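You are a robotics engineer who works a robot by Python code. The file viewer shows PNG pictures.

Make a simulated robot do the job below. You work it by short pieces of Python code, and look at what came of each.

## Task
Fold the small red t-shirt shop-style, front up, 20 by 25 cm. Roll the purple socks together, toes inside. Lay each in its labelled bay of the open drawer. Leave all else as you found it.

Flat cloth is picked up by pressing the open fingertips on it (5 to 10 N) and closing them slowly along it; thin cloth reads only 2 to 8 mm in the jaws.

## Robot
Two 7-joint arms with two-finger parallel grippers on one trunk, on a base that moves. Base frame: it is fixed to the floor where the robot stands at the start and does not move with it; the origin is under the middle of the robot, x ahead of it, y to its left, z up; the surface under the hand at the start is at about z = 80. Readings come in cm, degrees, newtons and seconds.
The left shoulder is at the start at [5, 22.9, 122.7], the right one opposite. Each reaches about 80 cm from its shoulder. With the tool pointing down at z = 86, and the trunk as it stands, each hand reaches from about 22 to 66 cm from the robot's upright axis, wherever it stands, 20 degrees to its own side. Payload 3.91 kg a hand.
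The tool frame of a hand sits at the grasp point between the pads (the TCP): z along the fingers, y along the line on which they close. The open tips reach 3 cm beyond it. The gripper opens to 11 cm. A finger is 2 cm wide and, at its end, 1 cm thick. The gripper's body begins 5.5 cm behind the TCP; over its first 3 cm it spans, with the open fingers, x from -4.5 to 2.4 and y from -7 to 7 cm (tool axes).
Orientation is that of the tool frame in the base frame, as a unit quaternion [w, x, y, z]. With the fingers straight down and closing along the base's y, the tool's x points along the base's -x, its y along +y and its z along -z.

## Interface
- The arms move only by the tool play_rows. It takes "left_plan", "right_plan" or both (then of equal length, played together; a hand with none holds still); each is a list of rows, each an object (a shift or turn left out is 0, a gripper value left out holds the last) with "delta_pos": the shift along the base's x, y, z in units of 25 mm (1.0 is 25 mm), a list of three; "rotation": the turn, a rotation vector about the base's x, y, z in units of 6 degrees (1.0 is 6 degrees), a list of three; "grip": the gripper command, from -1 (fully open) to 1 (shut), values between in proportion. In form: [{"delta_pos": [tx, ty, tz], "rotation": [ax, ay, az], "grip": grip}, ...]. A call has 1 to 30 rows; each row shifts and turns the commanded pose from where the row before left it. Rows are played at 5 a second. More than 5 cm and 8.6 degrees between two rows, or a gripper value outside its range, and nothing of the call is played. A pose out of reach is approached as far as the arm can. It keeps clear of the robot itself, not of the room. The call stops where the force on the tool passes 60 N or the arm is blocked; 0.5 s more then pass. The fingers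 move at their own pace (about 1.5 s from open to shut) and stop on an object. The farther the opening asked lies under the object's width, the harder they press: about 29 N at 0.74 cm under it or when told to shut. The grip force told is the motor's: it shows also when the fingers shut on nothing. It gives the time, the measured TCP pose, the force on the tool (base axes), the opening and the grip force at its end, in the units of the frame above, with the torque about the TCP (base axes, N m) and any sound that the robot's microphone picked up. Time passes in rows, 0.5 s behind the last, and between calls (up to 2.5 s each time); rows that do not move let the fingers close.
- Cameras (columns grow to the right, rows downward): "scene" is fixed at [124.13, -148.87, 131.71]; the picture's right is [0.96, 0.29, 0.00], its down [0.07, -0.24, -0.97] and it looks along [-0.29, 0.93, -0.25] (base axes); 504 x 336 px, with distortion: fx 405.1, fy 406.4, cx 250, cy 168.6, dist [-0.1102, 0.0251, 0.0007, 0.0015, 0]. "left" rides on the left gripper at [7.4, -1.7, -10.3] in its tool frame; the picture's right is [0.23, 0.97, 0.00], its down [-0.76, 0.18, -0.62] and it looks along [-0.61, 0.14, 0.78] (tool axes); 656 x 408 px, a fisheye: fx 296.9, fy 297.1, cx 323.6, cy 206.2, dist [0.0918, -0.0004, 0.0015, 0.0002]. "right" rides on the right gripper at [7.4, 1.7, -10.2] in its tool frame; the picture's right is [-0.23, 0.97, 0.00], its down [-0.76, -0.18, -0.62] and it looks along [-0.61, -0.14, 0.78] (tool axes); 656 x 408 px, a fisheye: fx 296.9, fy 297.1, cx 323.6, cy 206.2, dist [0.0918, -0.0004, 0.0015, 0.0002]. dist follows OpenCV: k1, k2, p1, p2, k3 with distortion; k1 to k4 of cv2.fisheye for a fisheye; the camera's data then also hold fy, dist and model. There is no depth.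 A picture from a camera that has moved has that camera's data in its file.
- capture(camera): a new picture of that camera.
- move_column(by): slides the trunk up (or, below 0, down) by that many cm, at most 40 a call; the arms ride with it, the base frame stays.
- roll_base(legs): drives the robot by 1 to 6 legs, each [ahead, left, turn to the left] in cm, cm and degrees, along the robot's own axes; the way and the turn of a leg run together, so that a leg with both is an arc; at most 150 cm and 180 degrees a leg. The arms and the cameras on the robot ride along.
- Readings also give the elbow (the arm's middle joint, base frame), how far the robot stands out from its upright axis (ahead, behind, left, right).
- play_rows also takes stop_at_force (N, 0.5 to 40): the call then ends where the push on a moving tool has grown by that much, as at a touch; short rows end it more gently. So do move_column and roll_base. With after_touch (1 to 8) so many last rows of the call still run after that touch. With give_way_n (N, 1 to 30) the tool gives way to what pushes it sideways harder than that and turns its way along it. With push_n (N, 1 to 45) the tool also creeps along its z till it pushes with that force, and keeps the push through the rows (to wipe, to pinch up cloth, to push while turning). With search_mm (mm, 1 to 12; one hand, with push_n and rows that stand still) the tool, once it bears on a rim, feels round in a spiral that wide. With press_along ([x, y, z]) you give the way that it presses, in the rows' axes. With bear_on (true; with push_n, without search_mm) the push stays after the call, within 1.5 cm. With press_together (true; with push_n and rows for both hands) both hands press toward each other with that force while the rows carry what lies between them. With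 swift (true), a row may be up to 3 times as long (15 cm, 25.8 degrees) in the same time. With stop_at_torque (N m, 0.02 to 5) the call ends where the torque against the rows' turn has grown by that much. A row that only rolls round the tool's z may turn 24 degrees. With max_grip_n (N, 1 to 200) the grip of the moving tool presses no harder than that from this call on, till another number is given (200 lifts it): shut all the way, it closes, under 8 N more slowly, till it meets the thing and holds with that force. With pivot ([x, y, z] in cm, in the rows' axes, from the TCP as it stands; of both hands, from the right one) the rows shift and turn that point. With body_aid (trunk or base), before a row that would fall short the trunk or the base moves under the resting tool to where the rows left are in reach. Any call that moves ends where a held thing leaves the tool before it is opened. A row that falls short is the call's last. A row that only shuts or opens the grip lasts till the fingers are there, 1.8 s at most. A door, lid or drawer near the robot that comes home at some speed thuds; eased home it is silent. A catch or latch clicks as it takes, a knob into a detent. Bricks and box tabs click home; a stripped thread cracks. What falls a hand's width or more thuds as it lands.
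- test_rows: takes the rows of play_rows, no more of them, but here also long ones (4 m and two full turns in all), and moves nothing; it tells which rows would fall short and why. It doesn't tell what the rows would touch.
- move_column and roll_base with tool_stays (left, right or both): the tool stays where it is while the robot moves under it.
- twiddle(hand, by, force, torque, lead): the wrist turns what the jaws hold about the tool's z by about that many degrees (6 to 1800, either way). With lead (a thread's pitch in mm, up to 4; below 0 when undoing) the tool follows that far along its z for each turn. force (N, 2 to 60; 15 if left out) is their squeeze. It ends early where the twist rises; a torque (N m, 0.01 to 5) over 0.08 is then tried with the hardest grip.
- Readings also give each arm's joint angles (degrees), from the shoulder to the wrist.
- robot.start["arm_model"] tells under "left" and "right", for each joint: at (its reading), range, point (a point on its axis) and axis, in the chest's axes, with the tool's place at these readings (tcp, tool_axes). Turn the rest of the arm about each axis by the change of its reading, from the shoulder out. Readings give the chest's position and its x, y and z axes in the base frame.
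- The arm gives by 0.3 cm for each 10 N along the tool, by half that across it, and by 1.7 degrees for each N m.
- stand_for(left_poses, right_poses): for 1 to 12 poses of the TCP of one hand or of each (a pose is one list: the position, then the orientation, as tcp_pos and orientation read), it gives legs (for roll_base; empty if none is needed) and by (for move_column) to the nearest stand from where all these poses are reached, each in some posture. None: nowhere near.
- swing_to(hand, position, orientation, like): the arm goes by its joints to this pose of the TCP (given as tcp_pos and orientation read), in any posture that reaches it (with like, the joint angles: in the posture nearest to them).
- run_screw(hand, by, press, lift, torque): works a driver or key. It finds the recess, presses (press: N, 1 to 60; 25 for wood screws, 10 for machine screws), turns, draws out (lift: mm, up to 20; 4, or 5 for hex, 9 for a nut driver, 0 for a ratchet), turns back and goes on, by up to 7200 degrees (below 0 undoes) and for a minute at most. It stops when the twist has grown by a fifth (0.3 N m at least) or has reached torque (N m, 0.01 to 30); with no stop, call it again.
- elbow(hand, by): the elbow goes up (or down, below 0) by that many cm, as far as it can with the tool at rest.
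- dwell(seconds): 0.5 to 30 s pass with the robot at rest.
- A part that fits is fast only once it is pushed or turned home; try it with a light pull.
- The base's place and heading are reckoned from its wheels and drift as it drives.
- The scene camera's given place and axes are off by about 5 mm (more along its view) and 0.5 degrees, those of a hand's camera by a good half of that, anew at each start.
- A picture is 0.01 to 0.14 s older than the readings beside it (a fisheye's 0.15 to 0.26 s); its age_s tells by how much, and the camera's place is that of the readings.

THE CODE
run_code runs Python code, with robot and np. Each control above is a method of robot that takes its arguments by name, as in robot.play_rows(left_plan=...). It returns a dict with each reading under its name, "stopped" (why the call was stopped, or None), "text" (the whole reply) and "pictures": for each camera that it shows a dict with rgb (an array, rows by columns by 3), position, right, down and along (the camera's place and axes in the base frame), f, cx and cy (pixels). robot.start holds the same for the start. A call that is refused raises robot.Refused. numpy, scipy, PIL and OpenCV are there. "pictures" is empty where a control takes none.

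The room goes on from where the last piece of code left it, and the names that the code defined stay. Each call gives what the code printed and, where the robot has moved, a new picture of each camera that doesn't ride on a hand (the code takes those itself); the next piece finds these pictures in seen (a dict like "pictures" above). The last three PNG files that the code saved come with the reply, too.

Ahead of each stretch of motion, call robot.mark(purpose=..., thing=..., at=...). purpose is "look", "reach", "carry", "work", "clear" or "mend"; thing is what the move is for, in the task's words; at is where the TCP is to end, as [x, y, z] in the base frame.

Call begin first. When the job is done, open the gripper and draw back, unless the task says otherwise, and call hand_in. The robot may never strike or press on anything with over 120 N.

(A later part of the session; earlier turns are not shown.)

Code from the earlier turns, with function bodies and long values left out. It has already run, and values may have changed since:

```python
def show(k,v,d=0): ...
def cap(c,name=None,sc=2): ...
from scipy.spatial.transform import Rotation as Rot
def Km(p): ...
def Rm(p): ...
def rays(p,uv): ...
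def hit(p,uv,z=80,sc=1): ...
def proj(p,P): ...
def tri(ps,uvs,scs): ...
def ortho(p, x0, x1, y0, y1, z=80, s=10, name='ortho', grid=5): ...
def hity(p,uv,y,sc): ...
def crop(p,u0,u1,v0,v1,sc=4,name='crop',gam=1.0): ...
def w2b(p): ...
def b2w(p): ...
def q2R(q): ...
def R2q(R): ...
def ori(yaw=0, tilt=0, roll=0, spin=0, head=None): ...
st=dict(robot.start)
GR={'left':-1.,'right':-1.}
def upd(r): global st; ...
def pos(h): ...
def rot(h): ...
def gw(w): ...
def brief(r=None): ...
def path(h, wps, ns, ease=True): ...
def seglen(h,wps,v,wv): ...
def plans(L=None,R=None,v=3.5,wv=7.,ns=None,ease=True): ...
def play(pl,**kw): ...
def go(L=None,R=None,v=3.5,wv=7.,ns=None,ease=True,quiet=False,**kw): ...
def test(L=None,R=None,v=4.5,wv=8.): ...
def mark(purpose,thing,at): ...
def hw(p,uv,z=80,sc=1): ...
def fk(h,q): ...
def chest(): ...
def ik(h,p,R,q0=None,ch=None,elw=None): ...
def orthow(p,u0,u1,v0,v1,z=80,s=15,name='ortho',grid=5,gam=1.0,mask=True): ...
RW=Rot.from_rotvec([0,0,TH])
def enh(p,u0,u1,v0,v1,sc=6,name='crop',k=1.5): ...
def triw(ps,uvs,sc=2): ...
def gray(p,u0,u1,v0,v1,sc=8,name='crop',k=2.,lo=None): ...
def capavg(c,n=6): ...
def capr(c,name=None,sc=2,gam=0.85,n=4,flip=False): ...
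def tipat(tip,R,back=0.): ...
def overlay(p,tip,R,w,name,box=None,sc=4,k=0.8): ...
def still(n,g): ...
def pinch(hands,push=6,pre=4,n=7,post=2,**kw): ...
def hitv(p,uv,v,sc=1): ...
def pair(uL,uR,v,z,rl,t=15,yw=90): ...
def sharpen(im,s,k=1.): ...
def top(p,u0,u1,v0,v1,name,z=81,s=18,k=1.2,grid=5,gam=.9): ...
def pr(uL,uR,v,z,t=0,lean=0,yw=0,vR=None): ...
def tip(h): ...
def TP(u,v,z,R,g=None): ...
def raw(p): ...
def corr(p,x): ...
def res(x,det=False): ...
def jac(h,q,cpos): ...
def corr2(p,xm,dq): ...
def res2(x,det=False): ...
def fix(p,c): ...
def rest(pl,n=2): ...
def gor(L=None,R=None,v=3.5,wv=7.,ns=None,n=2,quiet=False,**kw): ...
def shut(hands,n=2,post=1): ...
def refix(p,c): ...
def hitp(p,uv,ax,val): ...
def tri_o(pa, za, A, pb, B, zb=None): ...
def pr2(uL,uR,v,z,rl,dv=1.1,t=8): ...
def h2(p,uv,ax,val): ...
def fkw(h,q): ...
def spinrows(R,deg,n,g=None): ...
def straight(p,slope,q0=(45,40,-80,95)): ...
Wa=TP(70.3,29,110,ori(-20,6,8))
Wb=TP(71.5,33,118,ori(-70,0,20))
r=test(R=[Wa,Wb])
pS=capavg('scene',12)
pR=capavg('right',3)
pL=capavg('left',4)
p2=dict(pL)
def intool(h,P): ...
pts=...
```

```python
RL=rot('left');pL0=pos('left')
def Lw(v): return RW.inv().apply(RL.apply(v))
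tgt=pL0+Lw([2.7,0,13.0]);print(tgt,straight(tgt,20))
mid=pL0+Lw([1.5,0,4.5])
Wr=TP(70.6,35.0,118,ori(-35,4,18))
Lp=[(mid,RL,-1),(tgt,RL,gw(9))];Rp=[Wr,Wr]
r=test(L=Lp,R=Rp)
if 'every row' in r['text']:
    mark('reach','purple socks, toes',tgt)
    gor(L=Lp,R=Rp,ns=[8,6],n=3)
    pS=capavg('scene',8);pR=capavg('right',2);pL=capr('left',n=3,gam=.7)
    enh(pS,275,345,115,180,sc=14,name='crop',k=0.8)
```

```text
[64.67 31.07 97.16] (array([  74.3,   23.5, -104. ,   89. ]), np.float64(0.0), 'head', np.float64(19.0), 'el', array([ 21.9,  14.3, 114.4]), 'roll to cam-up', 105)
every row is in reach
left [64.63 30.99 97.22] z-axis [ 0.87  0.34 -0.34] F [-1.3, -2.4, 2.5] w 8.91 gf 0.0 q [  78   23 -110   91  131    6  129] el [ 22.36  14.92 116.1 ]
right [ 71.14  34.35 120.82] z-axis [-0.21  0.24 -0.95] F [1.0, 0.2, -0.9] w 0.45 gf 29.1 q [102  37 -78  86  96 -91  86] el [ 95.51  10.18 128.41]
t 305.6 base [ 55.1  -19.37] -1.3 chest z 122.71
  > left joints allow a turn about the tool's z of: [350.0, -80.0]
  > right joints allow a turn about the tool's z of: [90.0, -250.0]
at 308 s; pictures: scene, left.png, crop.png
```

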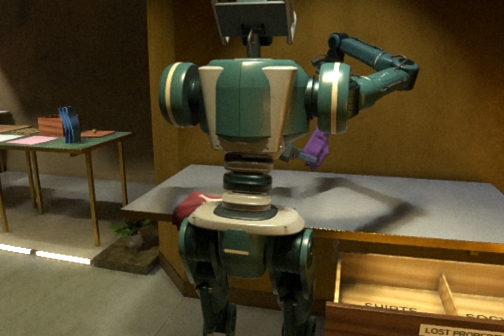

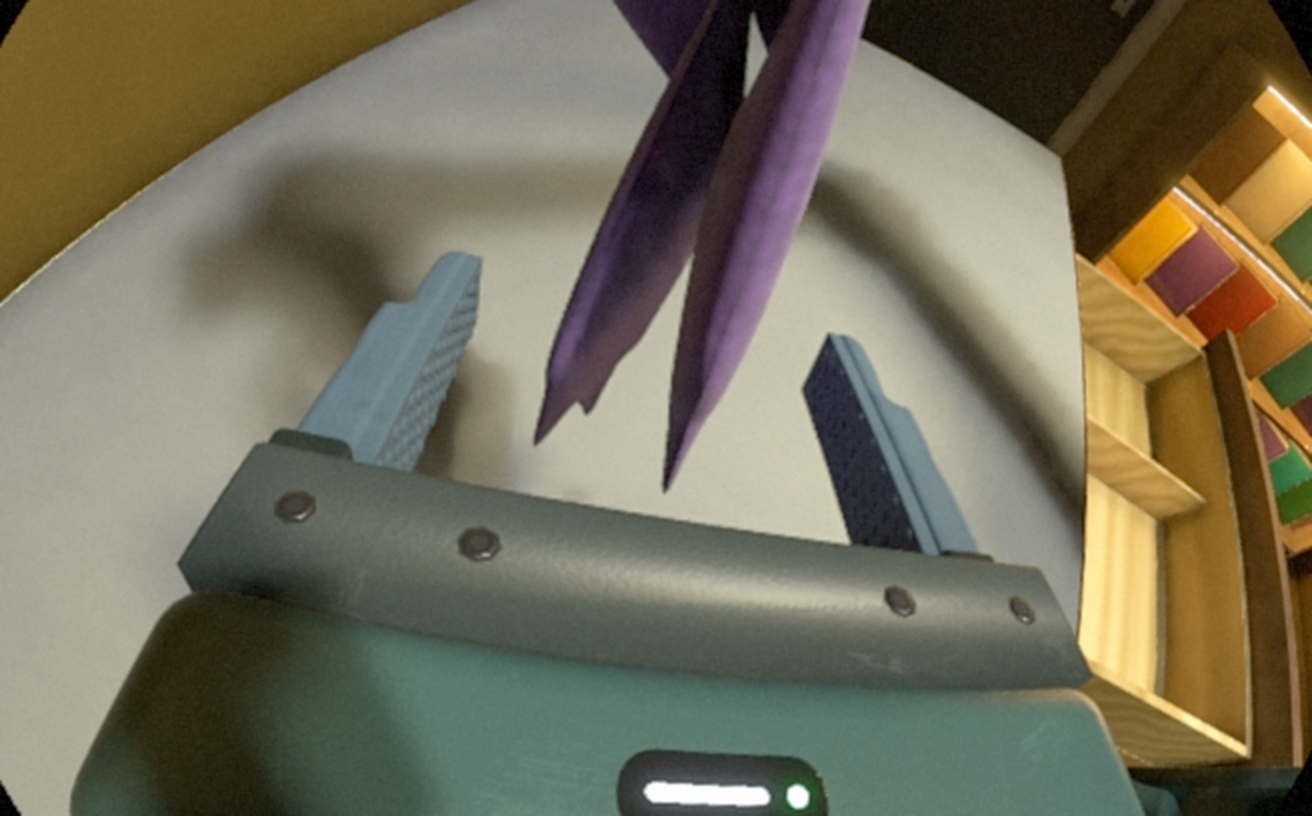

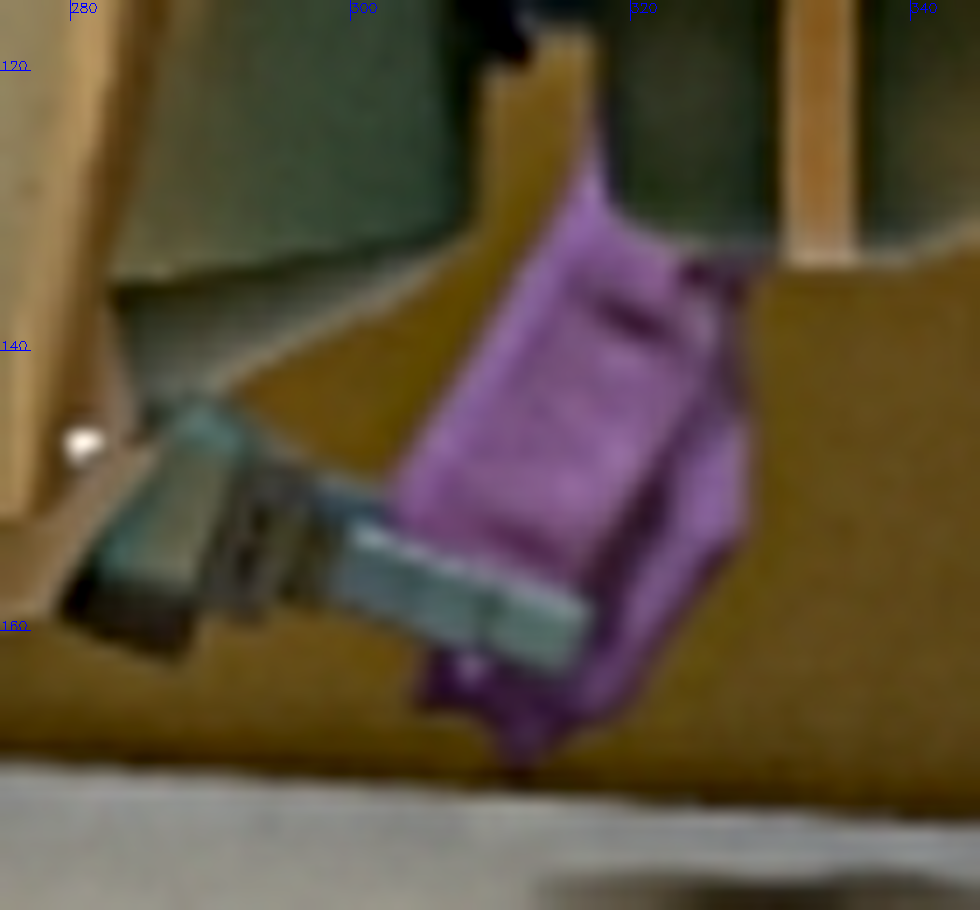

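```python
pts={'B in horn':[(300.5,157.5),(332.5,246)],'A in horn':[(305,165.5),(267.5,222.5)],'A out horn':[(312,169.7),(293,207)],'B in sh':[(303,149),(353,178)]}
for k,uv in pts.items():
    P,e=triw([pS,pL],uv,1);print(k,P,e,'tool',intool('left',P).round(1))
q=np.array(st['left_joint angles']);print(q)
a,Rr,e,w=fkw('left',list(q[:4])+[q[4],0,q[6]]);print(a,RW.inv().apply(Rr.apply([0,0,1])))
for n in (24,):
    r=robot.test_rows(left_plan=spinrows(rot('left'),560,n));print(r['text'])
```

```text
B in horn [62.53 29.83 96.79] [array([ 1., -0.]), array([-3.,  9.])] tool [-1.2  0.3 -2.1]
A in horn [63.94 33.53 92.79] [array([ 1., -0.]), array([-2.,  6.])] tool [-4.1 -2.6  1.8]
A out horn [66.67 33.1  91.3 ] [array([ 0., -0.]), array([-1.,  3.])] tool [-4.7 -1.2  4.5]
B in sh [ 63.31  30.37 100.17] [array([ 1., -1.]), array([-3., 12.])] tool [ 2.3  0.1 -2.4]
[  78.3   22.6 -109.7   90.8  130.6    6.1  129.1]
[64.77 29.37 96.07] [ 0.88  0.26 -0.4 ]
left hand would fall short: row 16, 17, 18, 19, 20, 21, 22, 23 (row 16: joint 3, 7 at its end (1 is at the shoulder); short by 0.1 cm and 23.0 degrees; another posture of the arm reaches the last pose; with body_aid the robot looks for a place from which the rows are in reach)
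at 308 s; pictures: scene
```

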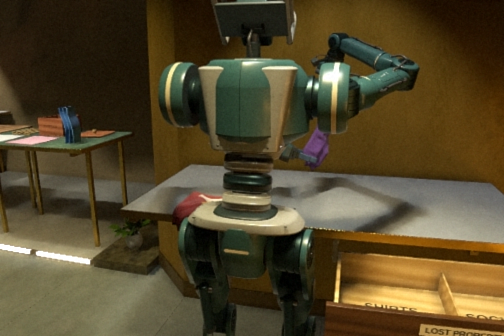

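```python
RL=rot('left');pL0=pos('left')
tg=pL0+Lw([0.0,-0.8,1.0])
def camup(q4):
    a,R,e,w=fkw('left',list(q4)+[0,0,0]);z=R.apply([0,0,1]);x=np.array([0,0,1.])-z*z[2];x/=np.linalg.norm(x)
    return Rot.from_matrix(np.c_[x,np.cross(z,x),z])
for sl in (20,22,23,24,25,26,27,28,30):
    s=straight(tg,sl);Rt=camup(s[0])
    pl=plans(L=[(tg,Rt,None)],ns=[3])['left_plan']+spinrows(Rt,560,24)
    r=robot.test_rows(left_plan=pl);print(sl,s[0],s[3],s[5],r['text'][:150])
print([k for k in r.keys()])
```

```text
20 [  74.    21.9 -103.6   86.4] 20.1 [ 22.8  14.5 114.1] every row is in reach
22 [  77.3   21.1 -107.1   86.4] 19.6 [ 23.2  15.  115.6] every row is in reach
23 [  78.9   20.6 -108.8   86.4] 19.4 [ 23.4  15.3 116.3] every row is in reach
24 [  80.4   20.1 -110.4   86.4] 19.2 [ 23.7  15.5 117.1] every row is in reach
25 [  82.    19.5 -112.1   86.4] 19.1 [ 24.   15.7 117.8] every row is in reach
26 [  83.5   18.9 -113.7   86.4] 19.0 [ 24.3  15.9 118.5] every row is in reach
27 [  85.    18.3 -115.3   86.4] 18.9 [ 24.6  16.1 119.2] every row is in reach
28 [  86.5   17.6 -116.8   86.4] 18.8 [ 24.9  16.2 119.9] every row is in reach
30 [  89.3   16.1 -119.8   86.4] 18.8 [ 25.7  16.5 121.3] every row is in reach
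['stopped', 'text', 'every row is in reach', 'pictures']
at 308 s; pictures: scene
```

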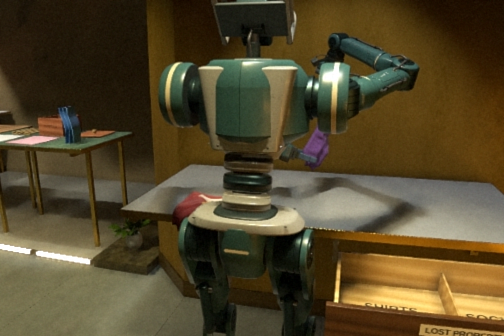

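```python
tg=pL0+Lw([0.3,-0.8,1.1]);s=straight(tg,24);Rt=camup(s[0])
mark('reach','purple socks, toes',tg)
pl=plans(L=[(tg,Rt,gw(5.5))],ns=[3])['left_plan']+[dict(grip=float(g)) for g in np.linspace(gw(5.5),1,6)[1:]]+still(2,1)
r=play({'left_plan':pl});brief(r)
pS=capavg('scene',8);pR=capr('right',n=2);pL=capr('left',n=3,gam=.7)
enh(pS,275,345,115,180,sc=14,name='crop',k=0.8)
```

```text
left [65.38 32.23 97.06] z-axis [ 0.86  0.31 -0.41] F [-1.1, -2.5, 2.1] w 0.45 gf 7.1 q [  81   20 -111   86  132    1  130] el [ 24.01  15.61 117.49]
right [ 71.14  34.35 120.82] z-axis [-0.21  0.24 -0.95] F [1.0, 0.2, -0.9] w 0.45 gf 29.1 q [102  37 -78  86  96 -91  86] el [ 95.51  10.18 128.41]
t 315.9 base [ 55.1  -19.37] -1.3 chest z 122.71
  > left joints allow a turn about the tool's z of: [360.0, -70.0]
at 316 s; pictures: scene, right.png, left.png, crop.png
```

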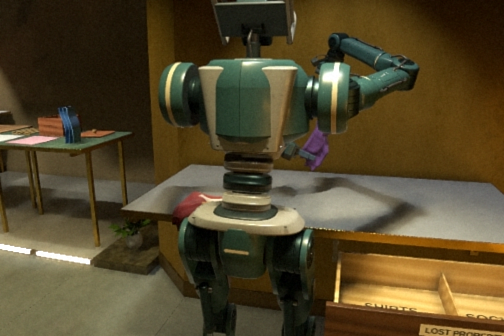

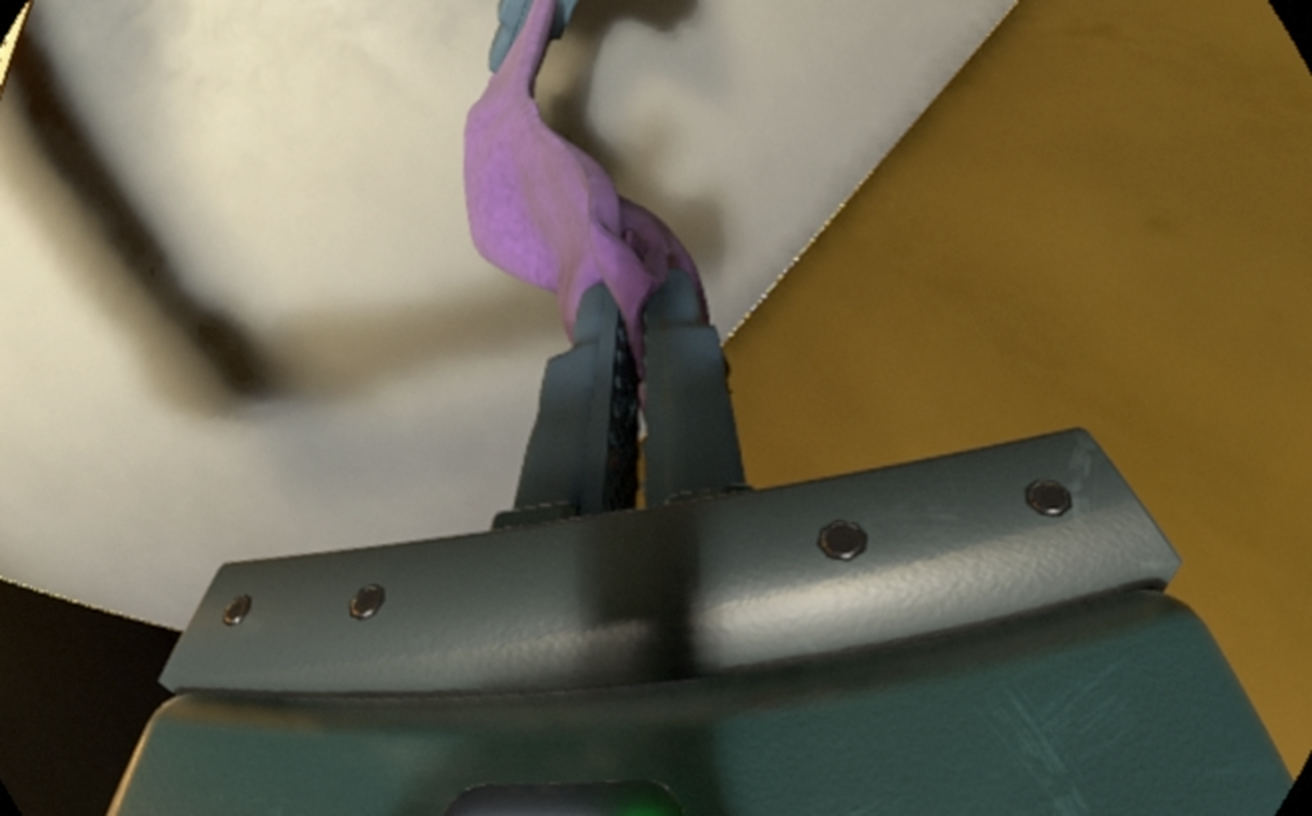

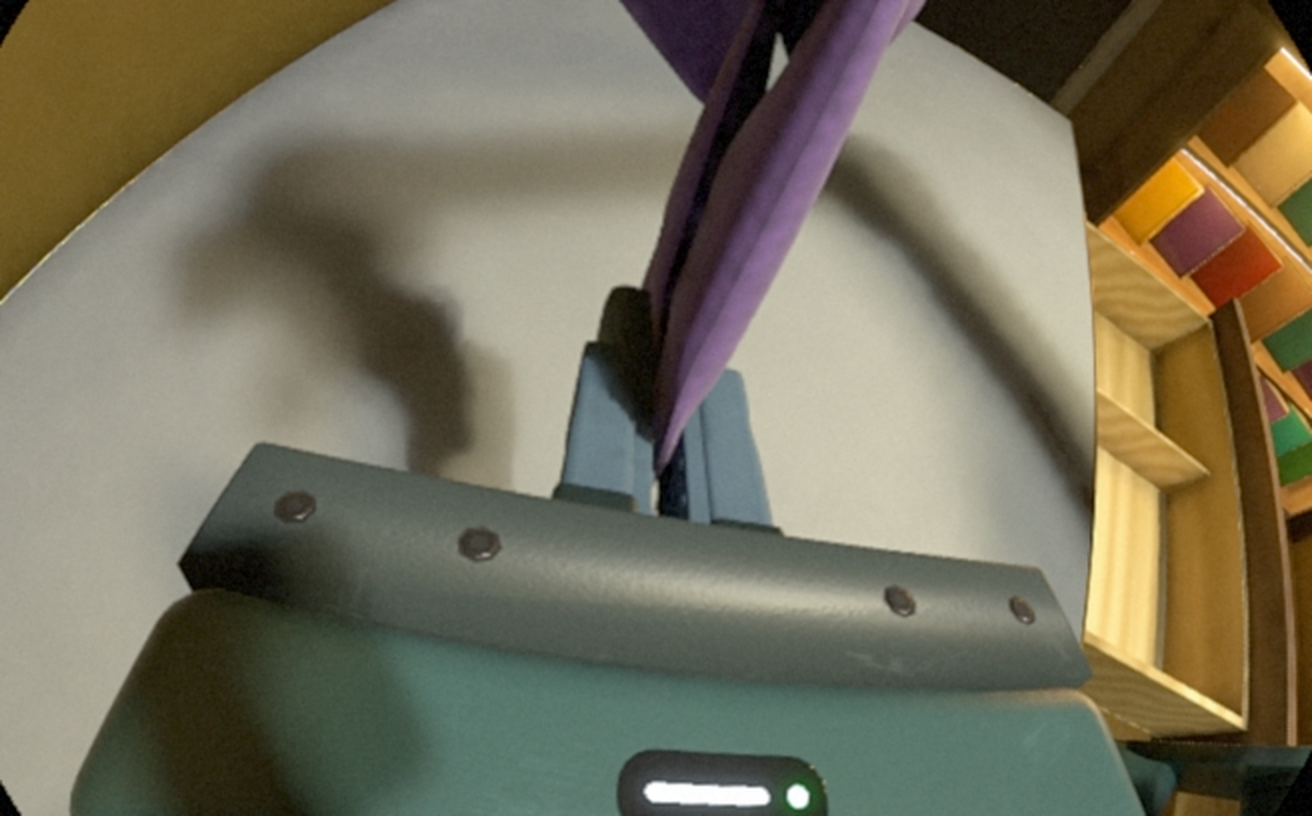

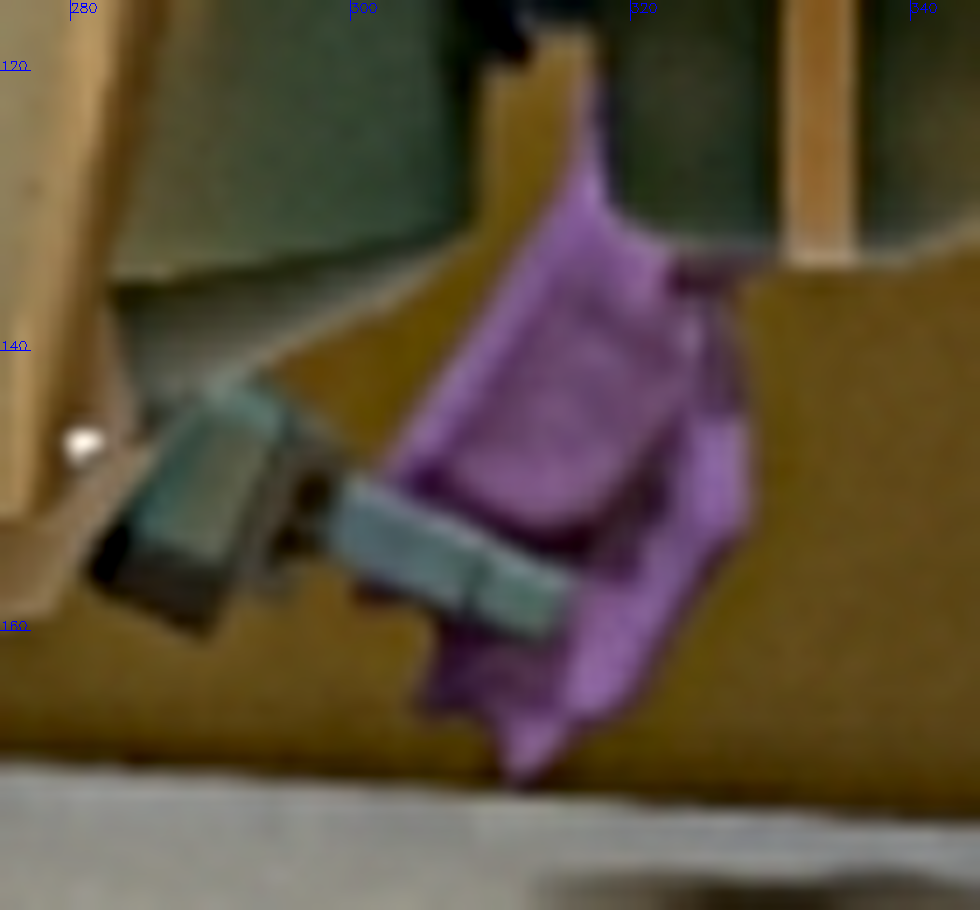

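```python
MR=Rt;MP=tg.copy();OFF=np.array([0,-1.3,0])
def Mw(v): return MP+RW.inv().apply(MR.apply(v))
def inM(P): return MR.inv().apply(RW.apply(np.array(P)-MP))
print('right tips in M',inM(tip('right')-OFF))
SP=0
def wind(deg,n,pts,Rs,ns,rest_=3,**kw):
    global SP
    Rp=[(tipat(Mw(p)+OFF,R),R,None) for p,R in zip(pts,Rs)]
    pr_=path('right',Rp,ns,False);pl_=spinrows(MR,deg,n)
    assert len(pr_)==n
    for r_ in pl_: r_['grip']=GR['left']
    pl=dict(left_plan=pl_+still(rest_,GR['left']),right_plan=pr_+still(rest_,GR['right']))
    t=robot.test_rows(**pl)
    if 'every row' not in t['text']: print(t['text']);return None
    r=play(pl,**kw);SP+=deg;brief(r);print('SP',SP,'meanF R',st['right_mean force'],'tips in M',inM(tip('right')-OFF).round(1));return r
mark('work','purple socks, roll from the toes',MP)
r=wind(180,12,[(21.2,-1.2,-2.2),(17.9,0,-1.5)],[ori(-52,-3,16),ori(-70,-10,14)],[6,6])
if r:
    pS=capavg('scene',8);pR=capr('right',n=2);pL=capr('left',n=3,gam=.7)
    enh(pS,275,345,115,180,sc=14,name='crop',k=0.8)
```

```text
right tips in M [21.58 -2.3  -2.79]
left [65.36 32.17 97.11] z-axis [ 0.86  0.3  -0.41] F [0.5, 2.4, -1.9] w 0.45 gf 6.6 q [  82   20 -111   87   70    0   14] el [ 23.82  15.73 117.41]
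right [ 71.79  32.22 116.95] z-axis [-0.25  0.16 -0.96] F [1.4, 0.8, -1.5] w 0.45 gf 29.1 q [ 99  41 -80  90 100 -89 119] el [ 97.28   9.18 126.5 ]
t 319.0 base [ 55.1  -19.37] -1.3 chest z 122.2
  > left joints allow a turn about the tool's z of: [360.0, -250.0]
  > right joints allow a turn about the tool's z of: [50.0, -290.0]
SP 180 meanF R [1.49, 0.67, -1.55] tips in M [17.9  0.1 -1.5]
at 319 s; pictures: scene, right.png, left.png, crop.png
```

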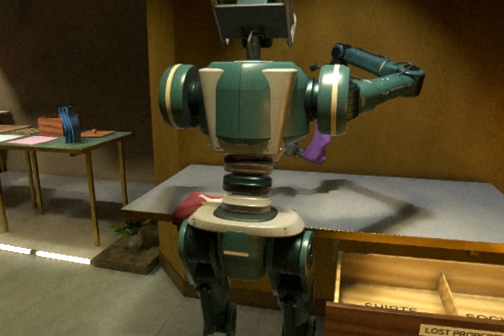

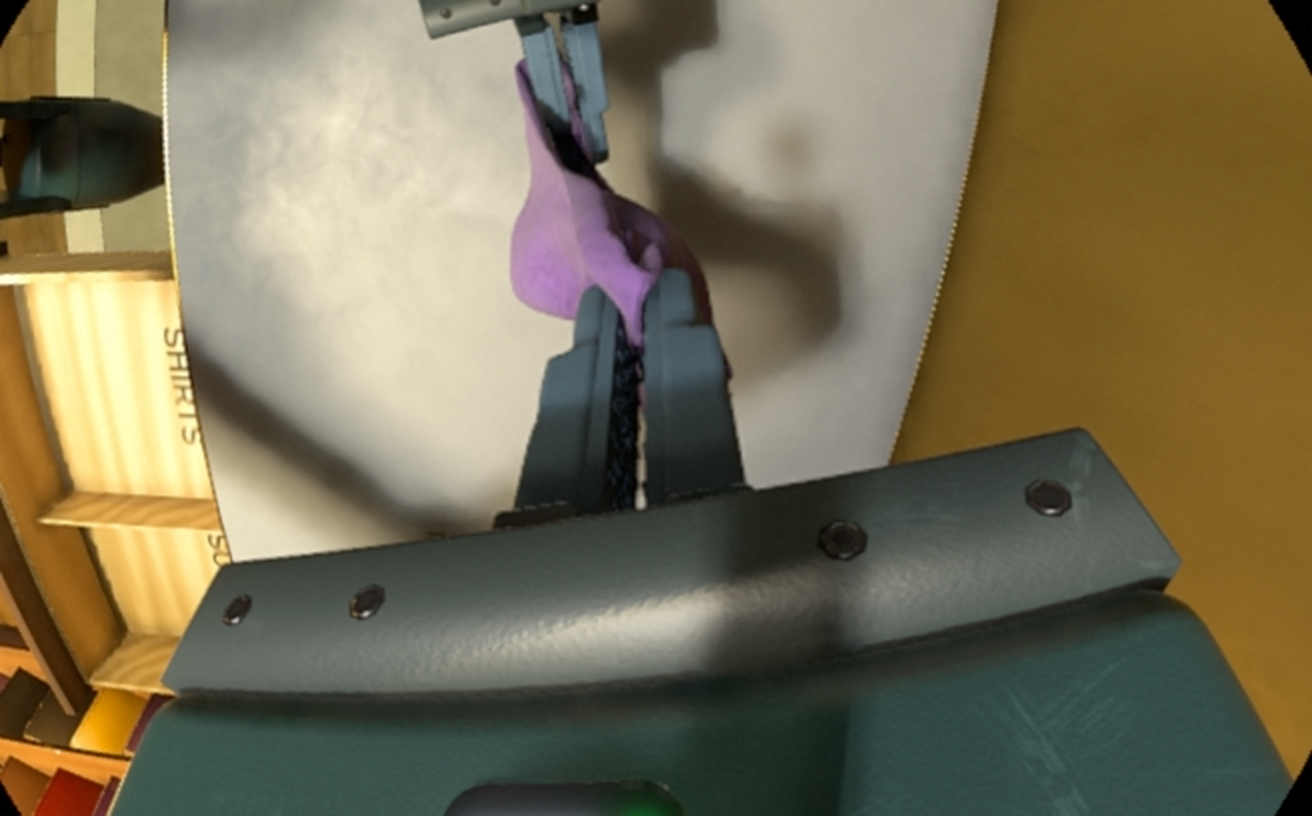

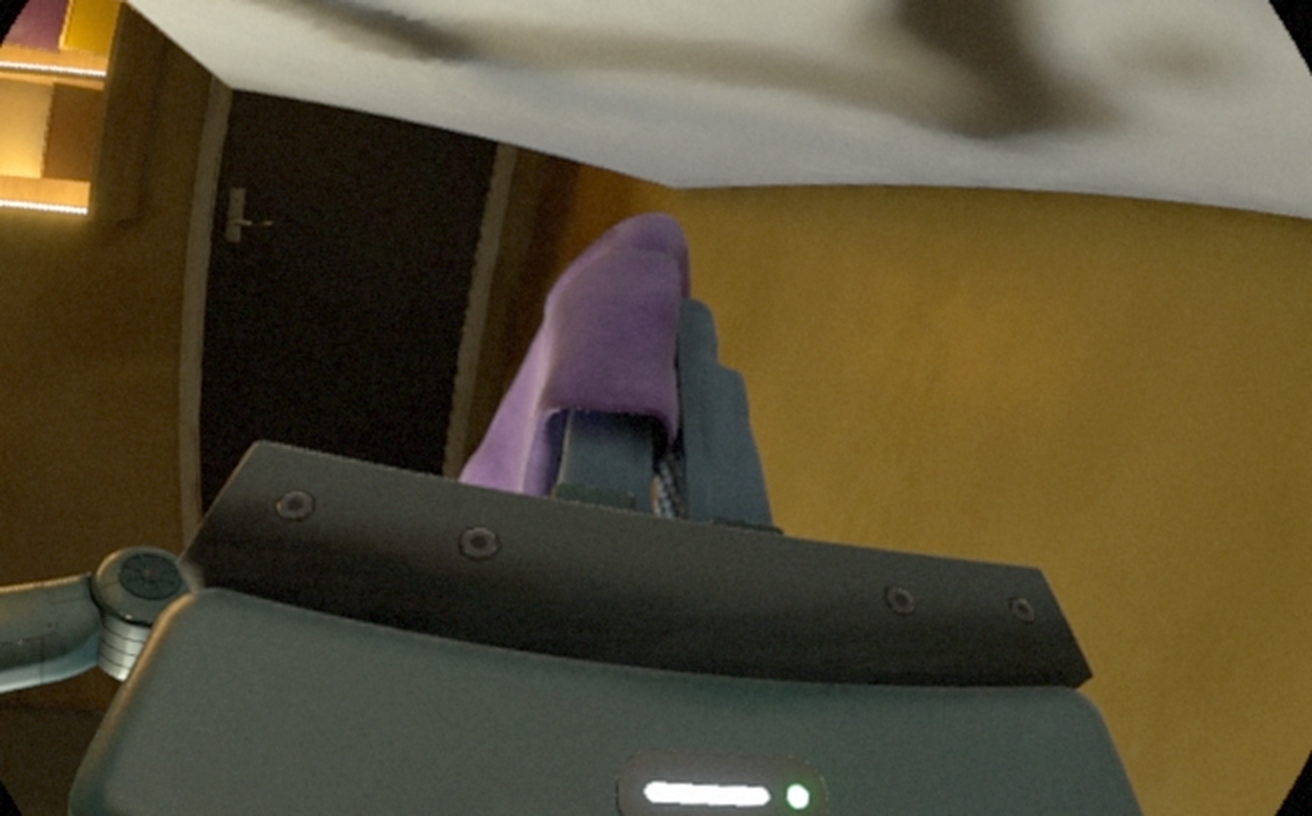

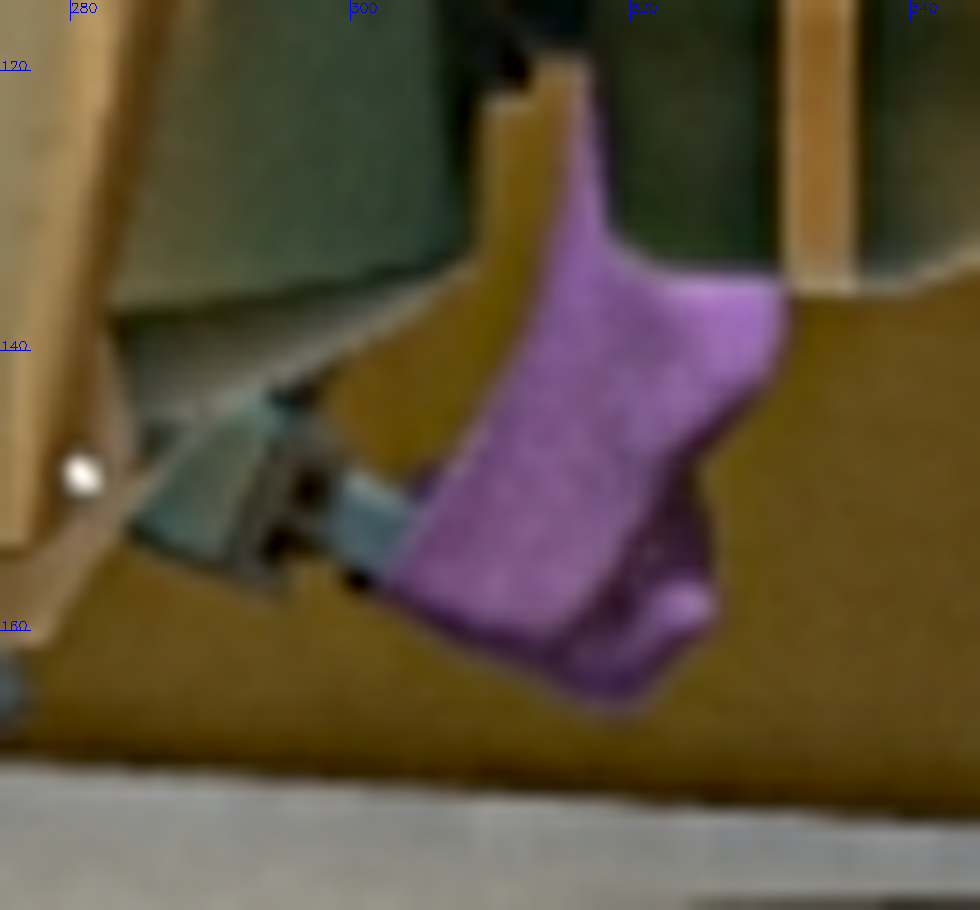

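```python
r=wind(100,7,[(14.8,0,0.2)],[ori(-70,-12,12)],[7])
if r:
    pS=capavg('scene',8);pR=capr('right',n=2);pL=capr('left',n=3,gam=.7)
    enh(pS,275,345,115,180,sc=14,name='crop',k=0.8)
```

```text
left [65.39 32.21 97.12] z-axis [ 0.86  0.3  -0.41] F [1.8, 2.8, -2.9] w 0.45 gf 7.2 q [  82   20 -112   87   18    0  -35] el [ 23.92  15.73 117.49]
right [ 71.95  32.62 113.48] z-axis [-0.26  0.12 -0.96] F [1.3, 0.4, -2.0] w 0.45 gf 28.9 q [ 95  42 -81  90  99 -87 118] el [ 97.38   9.27 124.8 ]
t 321.3 base [ 55.1  -19.37] -1.3 chest z 122.2
  > left joints allow a turn about the tool's z of: [260.0, -320.0]
  > right joints allow a turn about the tool's z of: [50.0, -290.0]
SP 280 meanF R [1.37, 0.48, -1.83] tips in M [14.8 -0.1  0.1]
at 321 s; pictures: scene, right.png, left.png, crop.png
```

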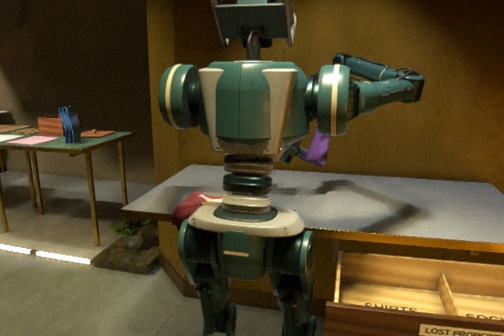

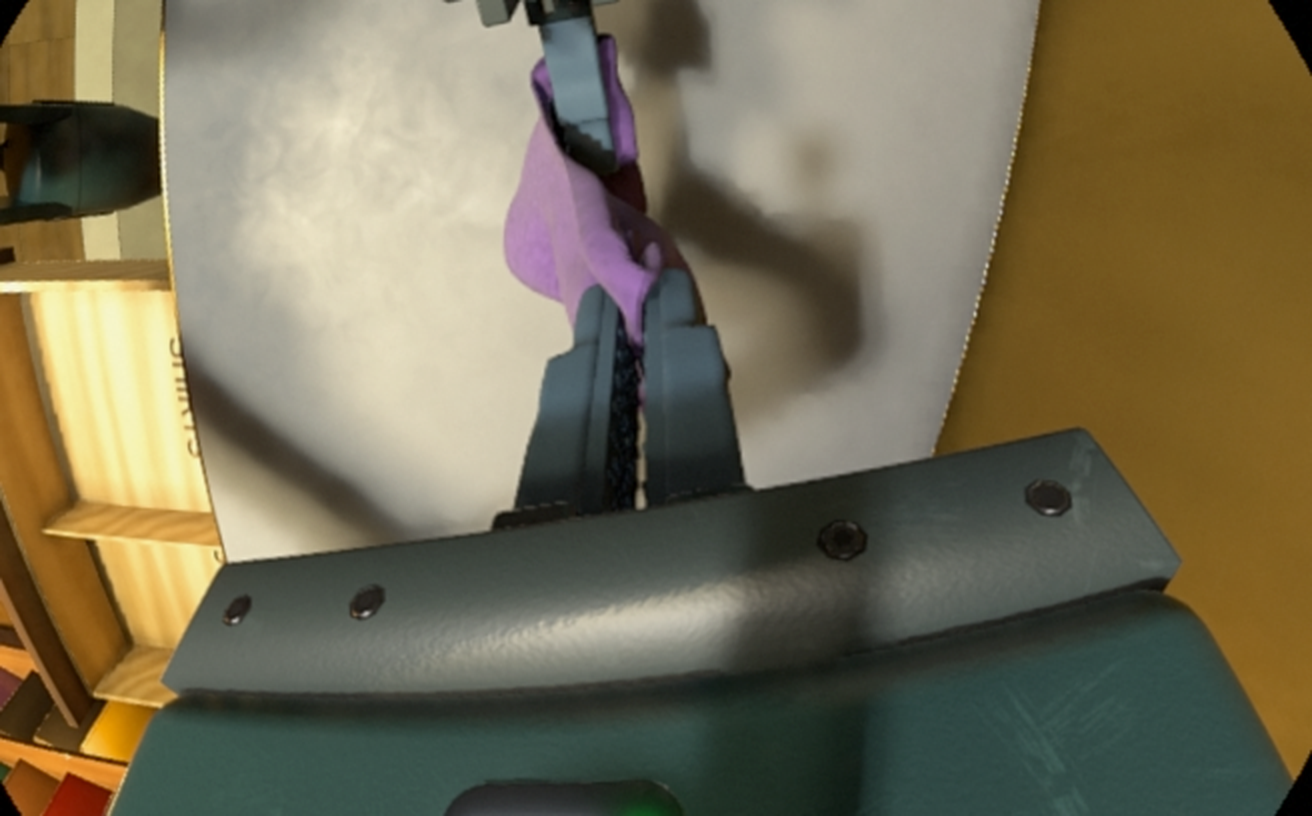

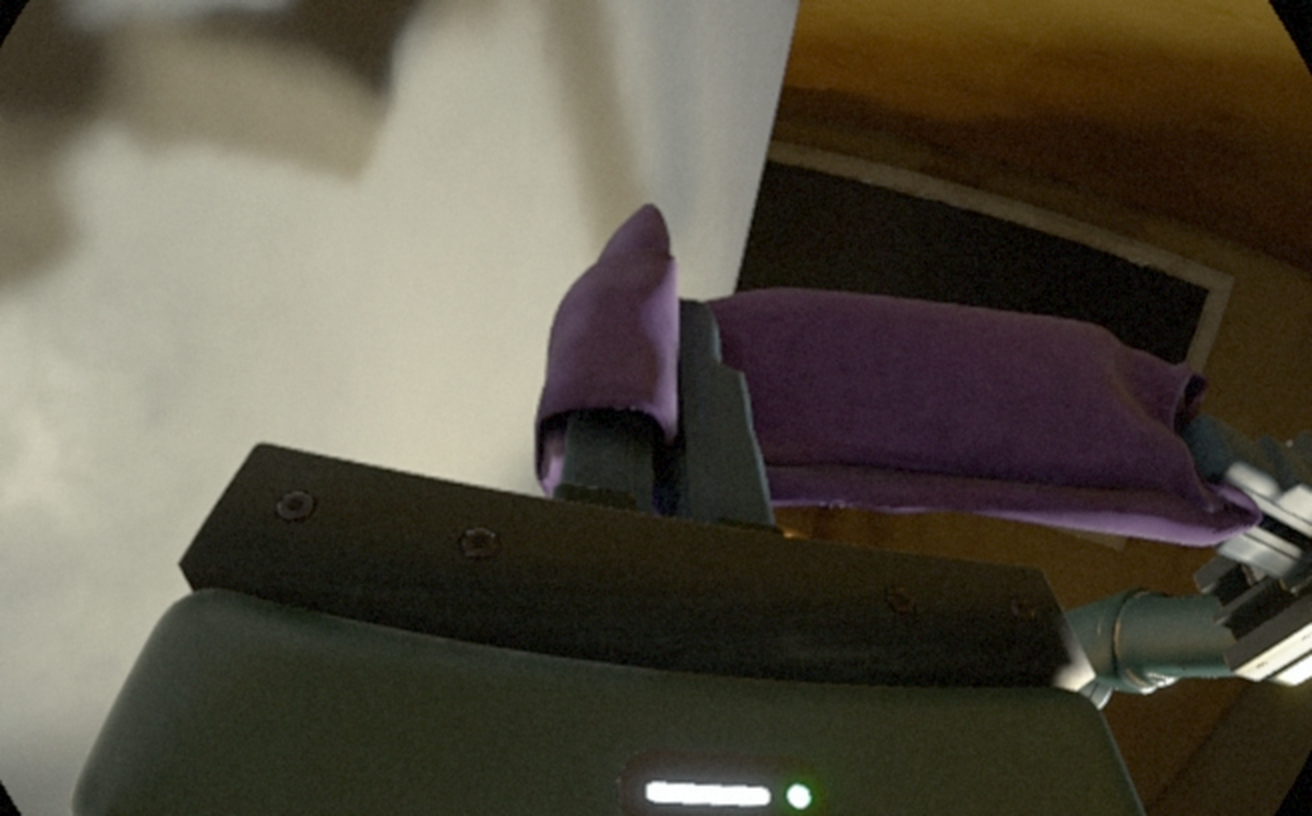

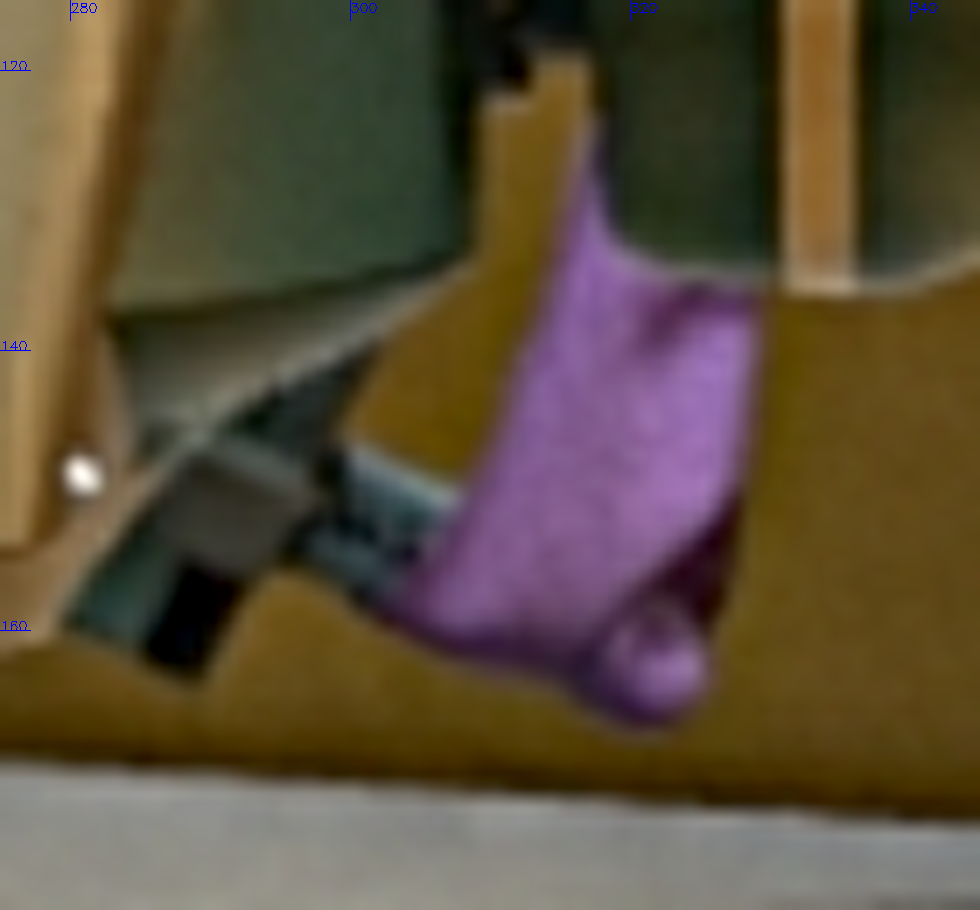

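```python
r=wind(100,7,[(11.7,0,1.5)],[ori(-70,-14,10)],[7])
if r:
    pS=capavg('scene',8);pR=capr('right',n=2);pL=capr('left',n=3,gam=.7)
    enh(pS,275,345,115,180,sc=14,name='crop',k=0.8)
```

```text
left [65.4  32.13 97.04] z-axis [ 0.86  0.31 -0.4 ] F [2.2, 1.0, -1.7] w 0.45 gf 7.4 q [  82   20 -111   87  -34   -1  -83] el [ 23.8   15.63 117.19]
right [ 72.01  32.63 110.04] z-axis [-0.29  0.08 -0.95] F [1.2, 0.4, -2.8] w 0.45 gf 29.0 q [ 91  42 -81  89  99 -84 115] el [ 97.49   9.35 123.01]
t 323.6 base [ 55.1  -19.37] -1.3 chest z 122.2
  > left joints allow a turn about the tool's z of: [160.0, -360.0]
  > right joints allow a turn about the tool's z of: [60.0, -280.0]
SP 380 meanF R [1.24, 0.47, -2.58] tips in M [11.7  0.   1.5]
at 324 s; pictures: scene, right.png, left.png, crop.png
```

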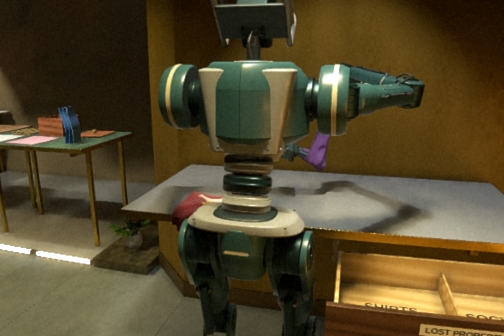

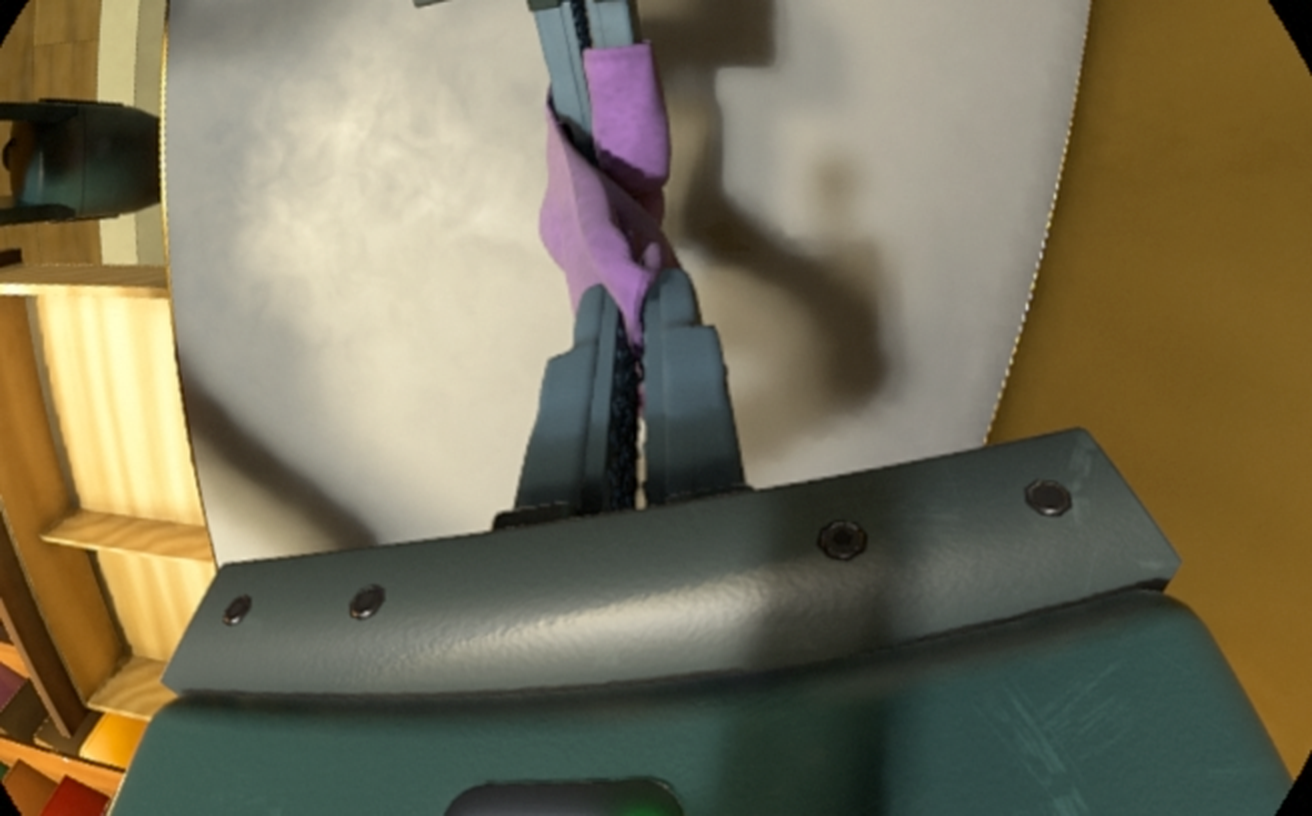

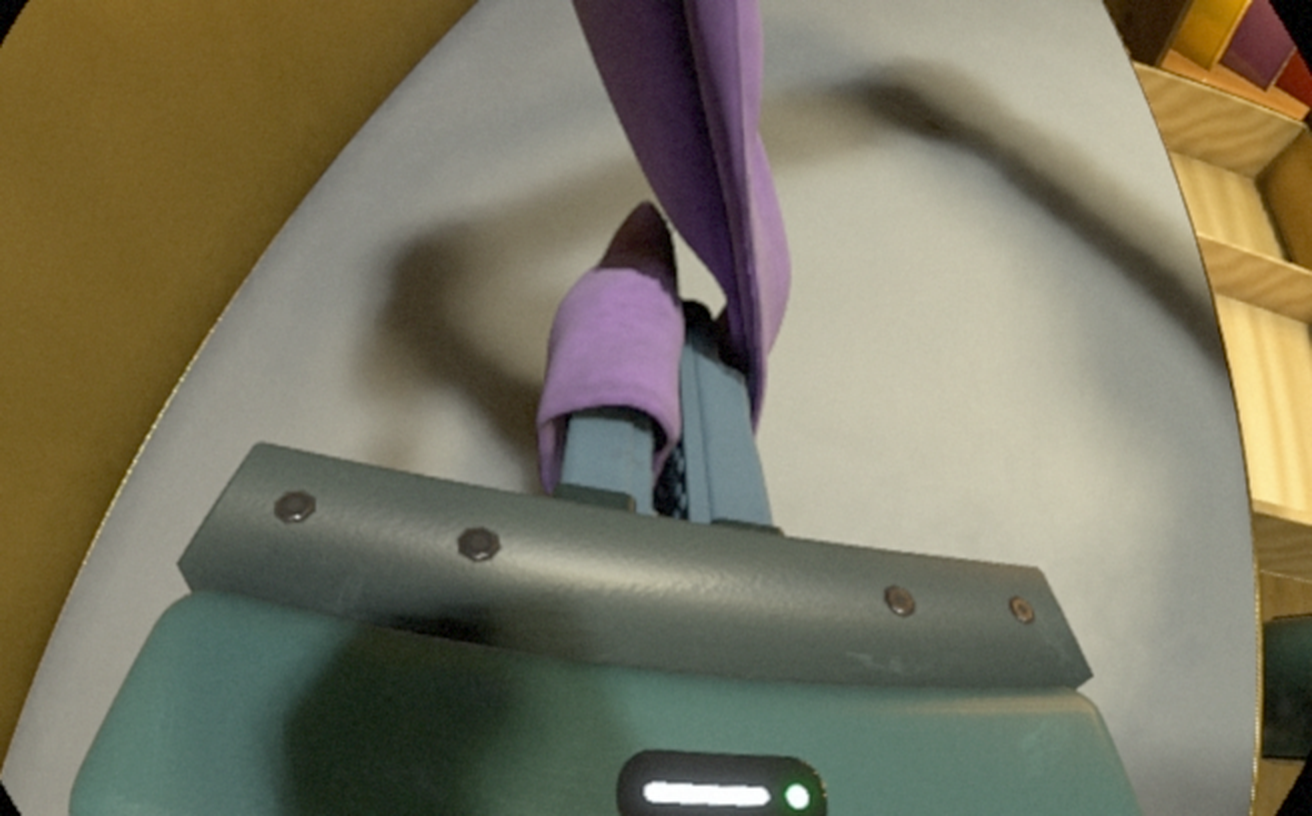

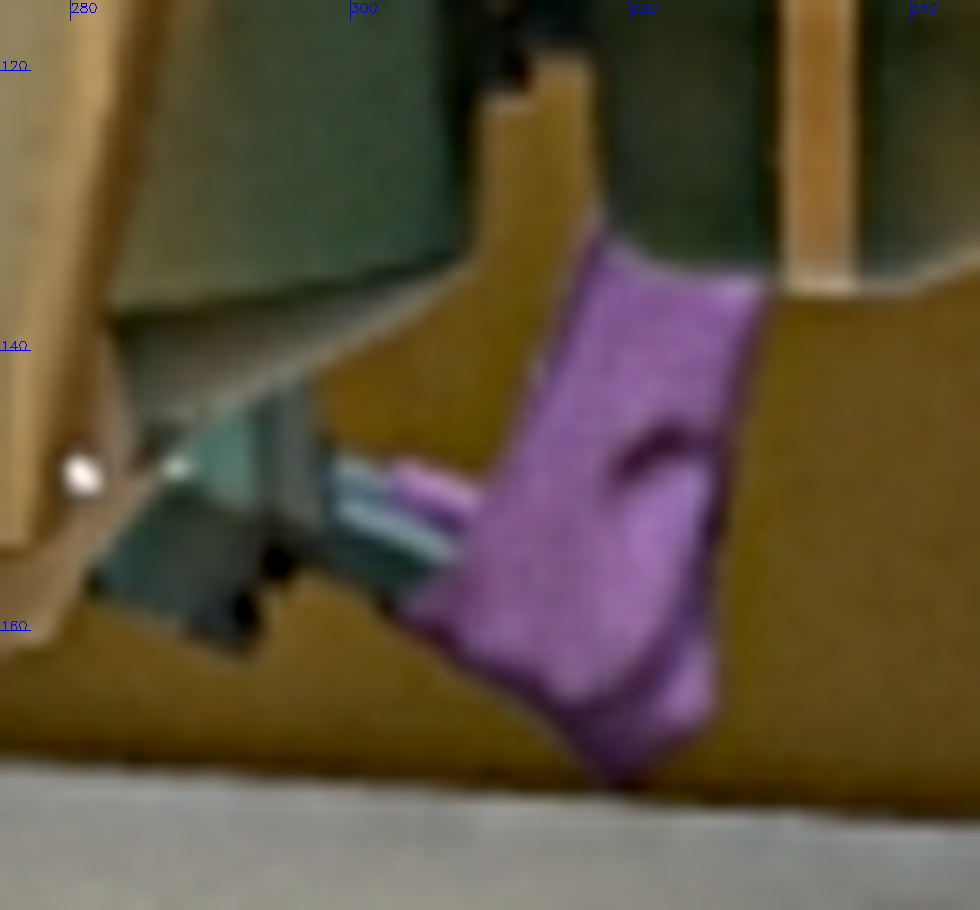

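```python
Rs=[ori(-70,-15,9),ori(-70,-16,7),ori(-70,-17,5),ori(-70,-18,3)]
r=wind(90,8,[(9.8,-2.6,1.2),(7.5,-4.3,0.9),(5.3,-4.9,0.8),(3.6,-4.5,0.8)],Rs,[2,2,2,2])
if r:
    pS=capavg('scene',8);pR=capr('right',n=2);pL=capr('left',n=3,gam=.7)
    enh(pS,275,345,115,180,sc=14,name='crop',k=0.8)
```

```text
left [65.33 32.22 97.08] z-axis [ 0.86  0.3  -0.4 ] F [0.9, -1.7, -1.1] w 0.45 gf 7.6 q [  82   20 -112   87  -80   -1 -127] el [ 23.91  15.74 117.4 ]
right [ 66.94  35.94 102.99] z-axis [-0.31 -0.06 -0.95] F [1.9, 0.5, -1.7] w 0.45 gf 28.9 q [ 86  28 -84  71 101 -83 110] el [ 91.17  13.31 120.1 ]
t 326.0 base [ 55.1  -19.37] -1.3 chest z 122.14
  > left joints allow a turn about the tool's z of: [70.0, -360.0]
  > right joints allow a turn about the tool's z of: [60.0, -280.0]
SP 470 meanF R [2.03, 0.37, -1.6] tips in M [ 3.7 -4.4  0.8]
at 326 s; pictures: scene, right.png, left.png, crop.png
```

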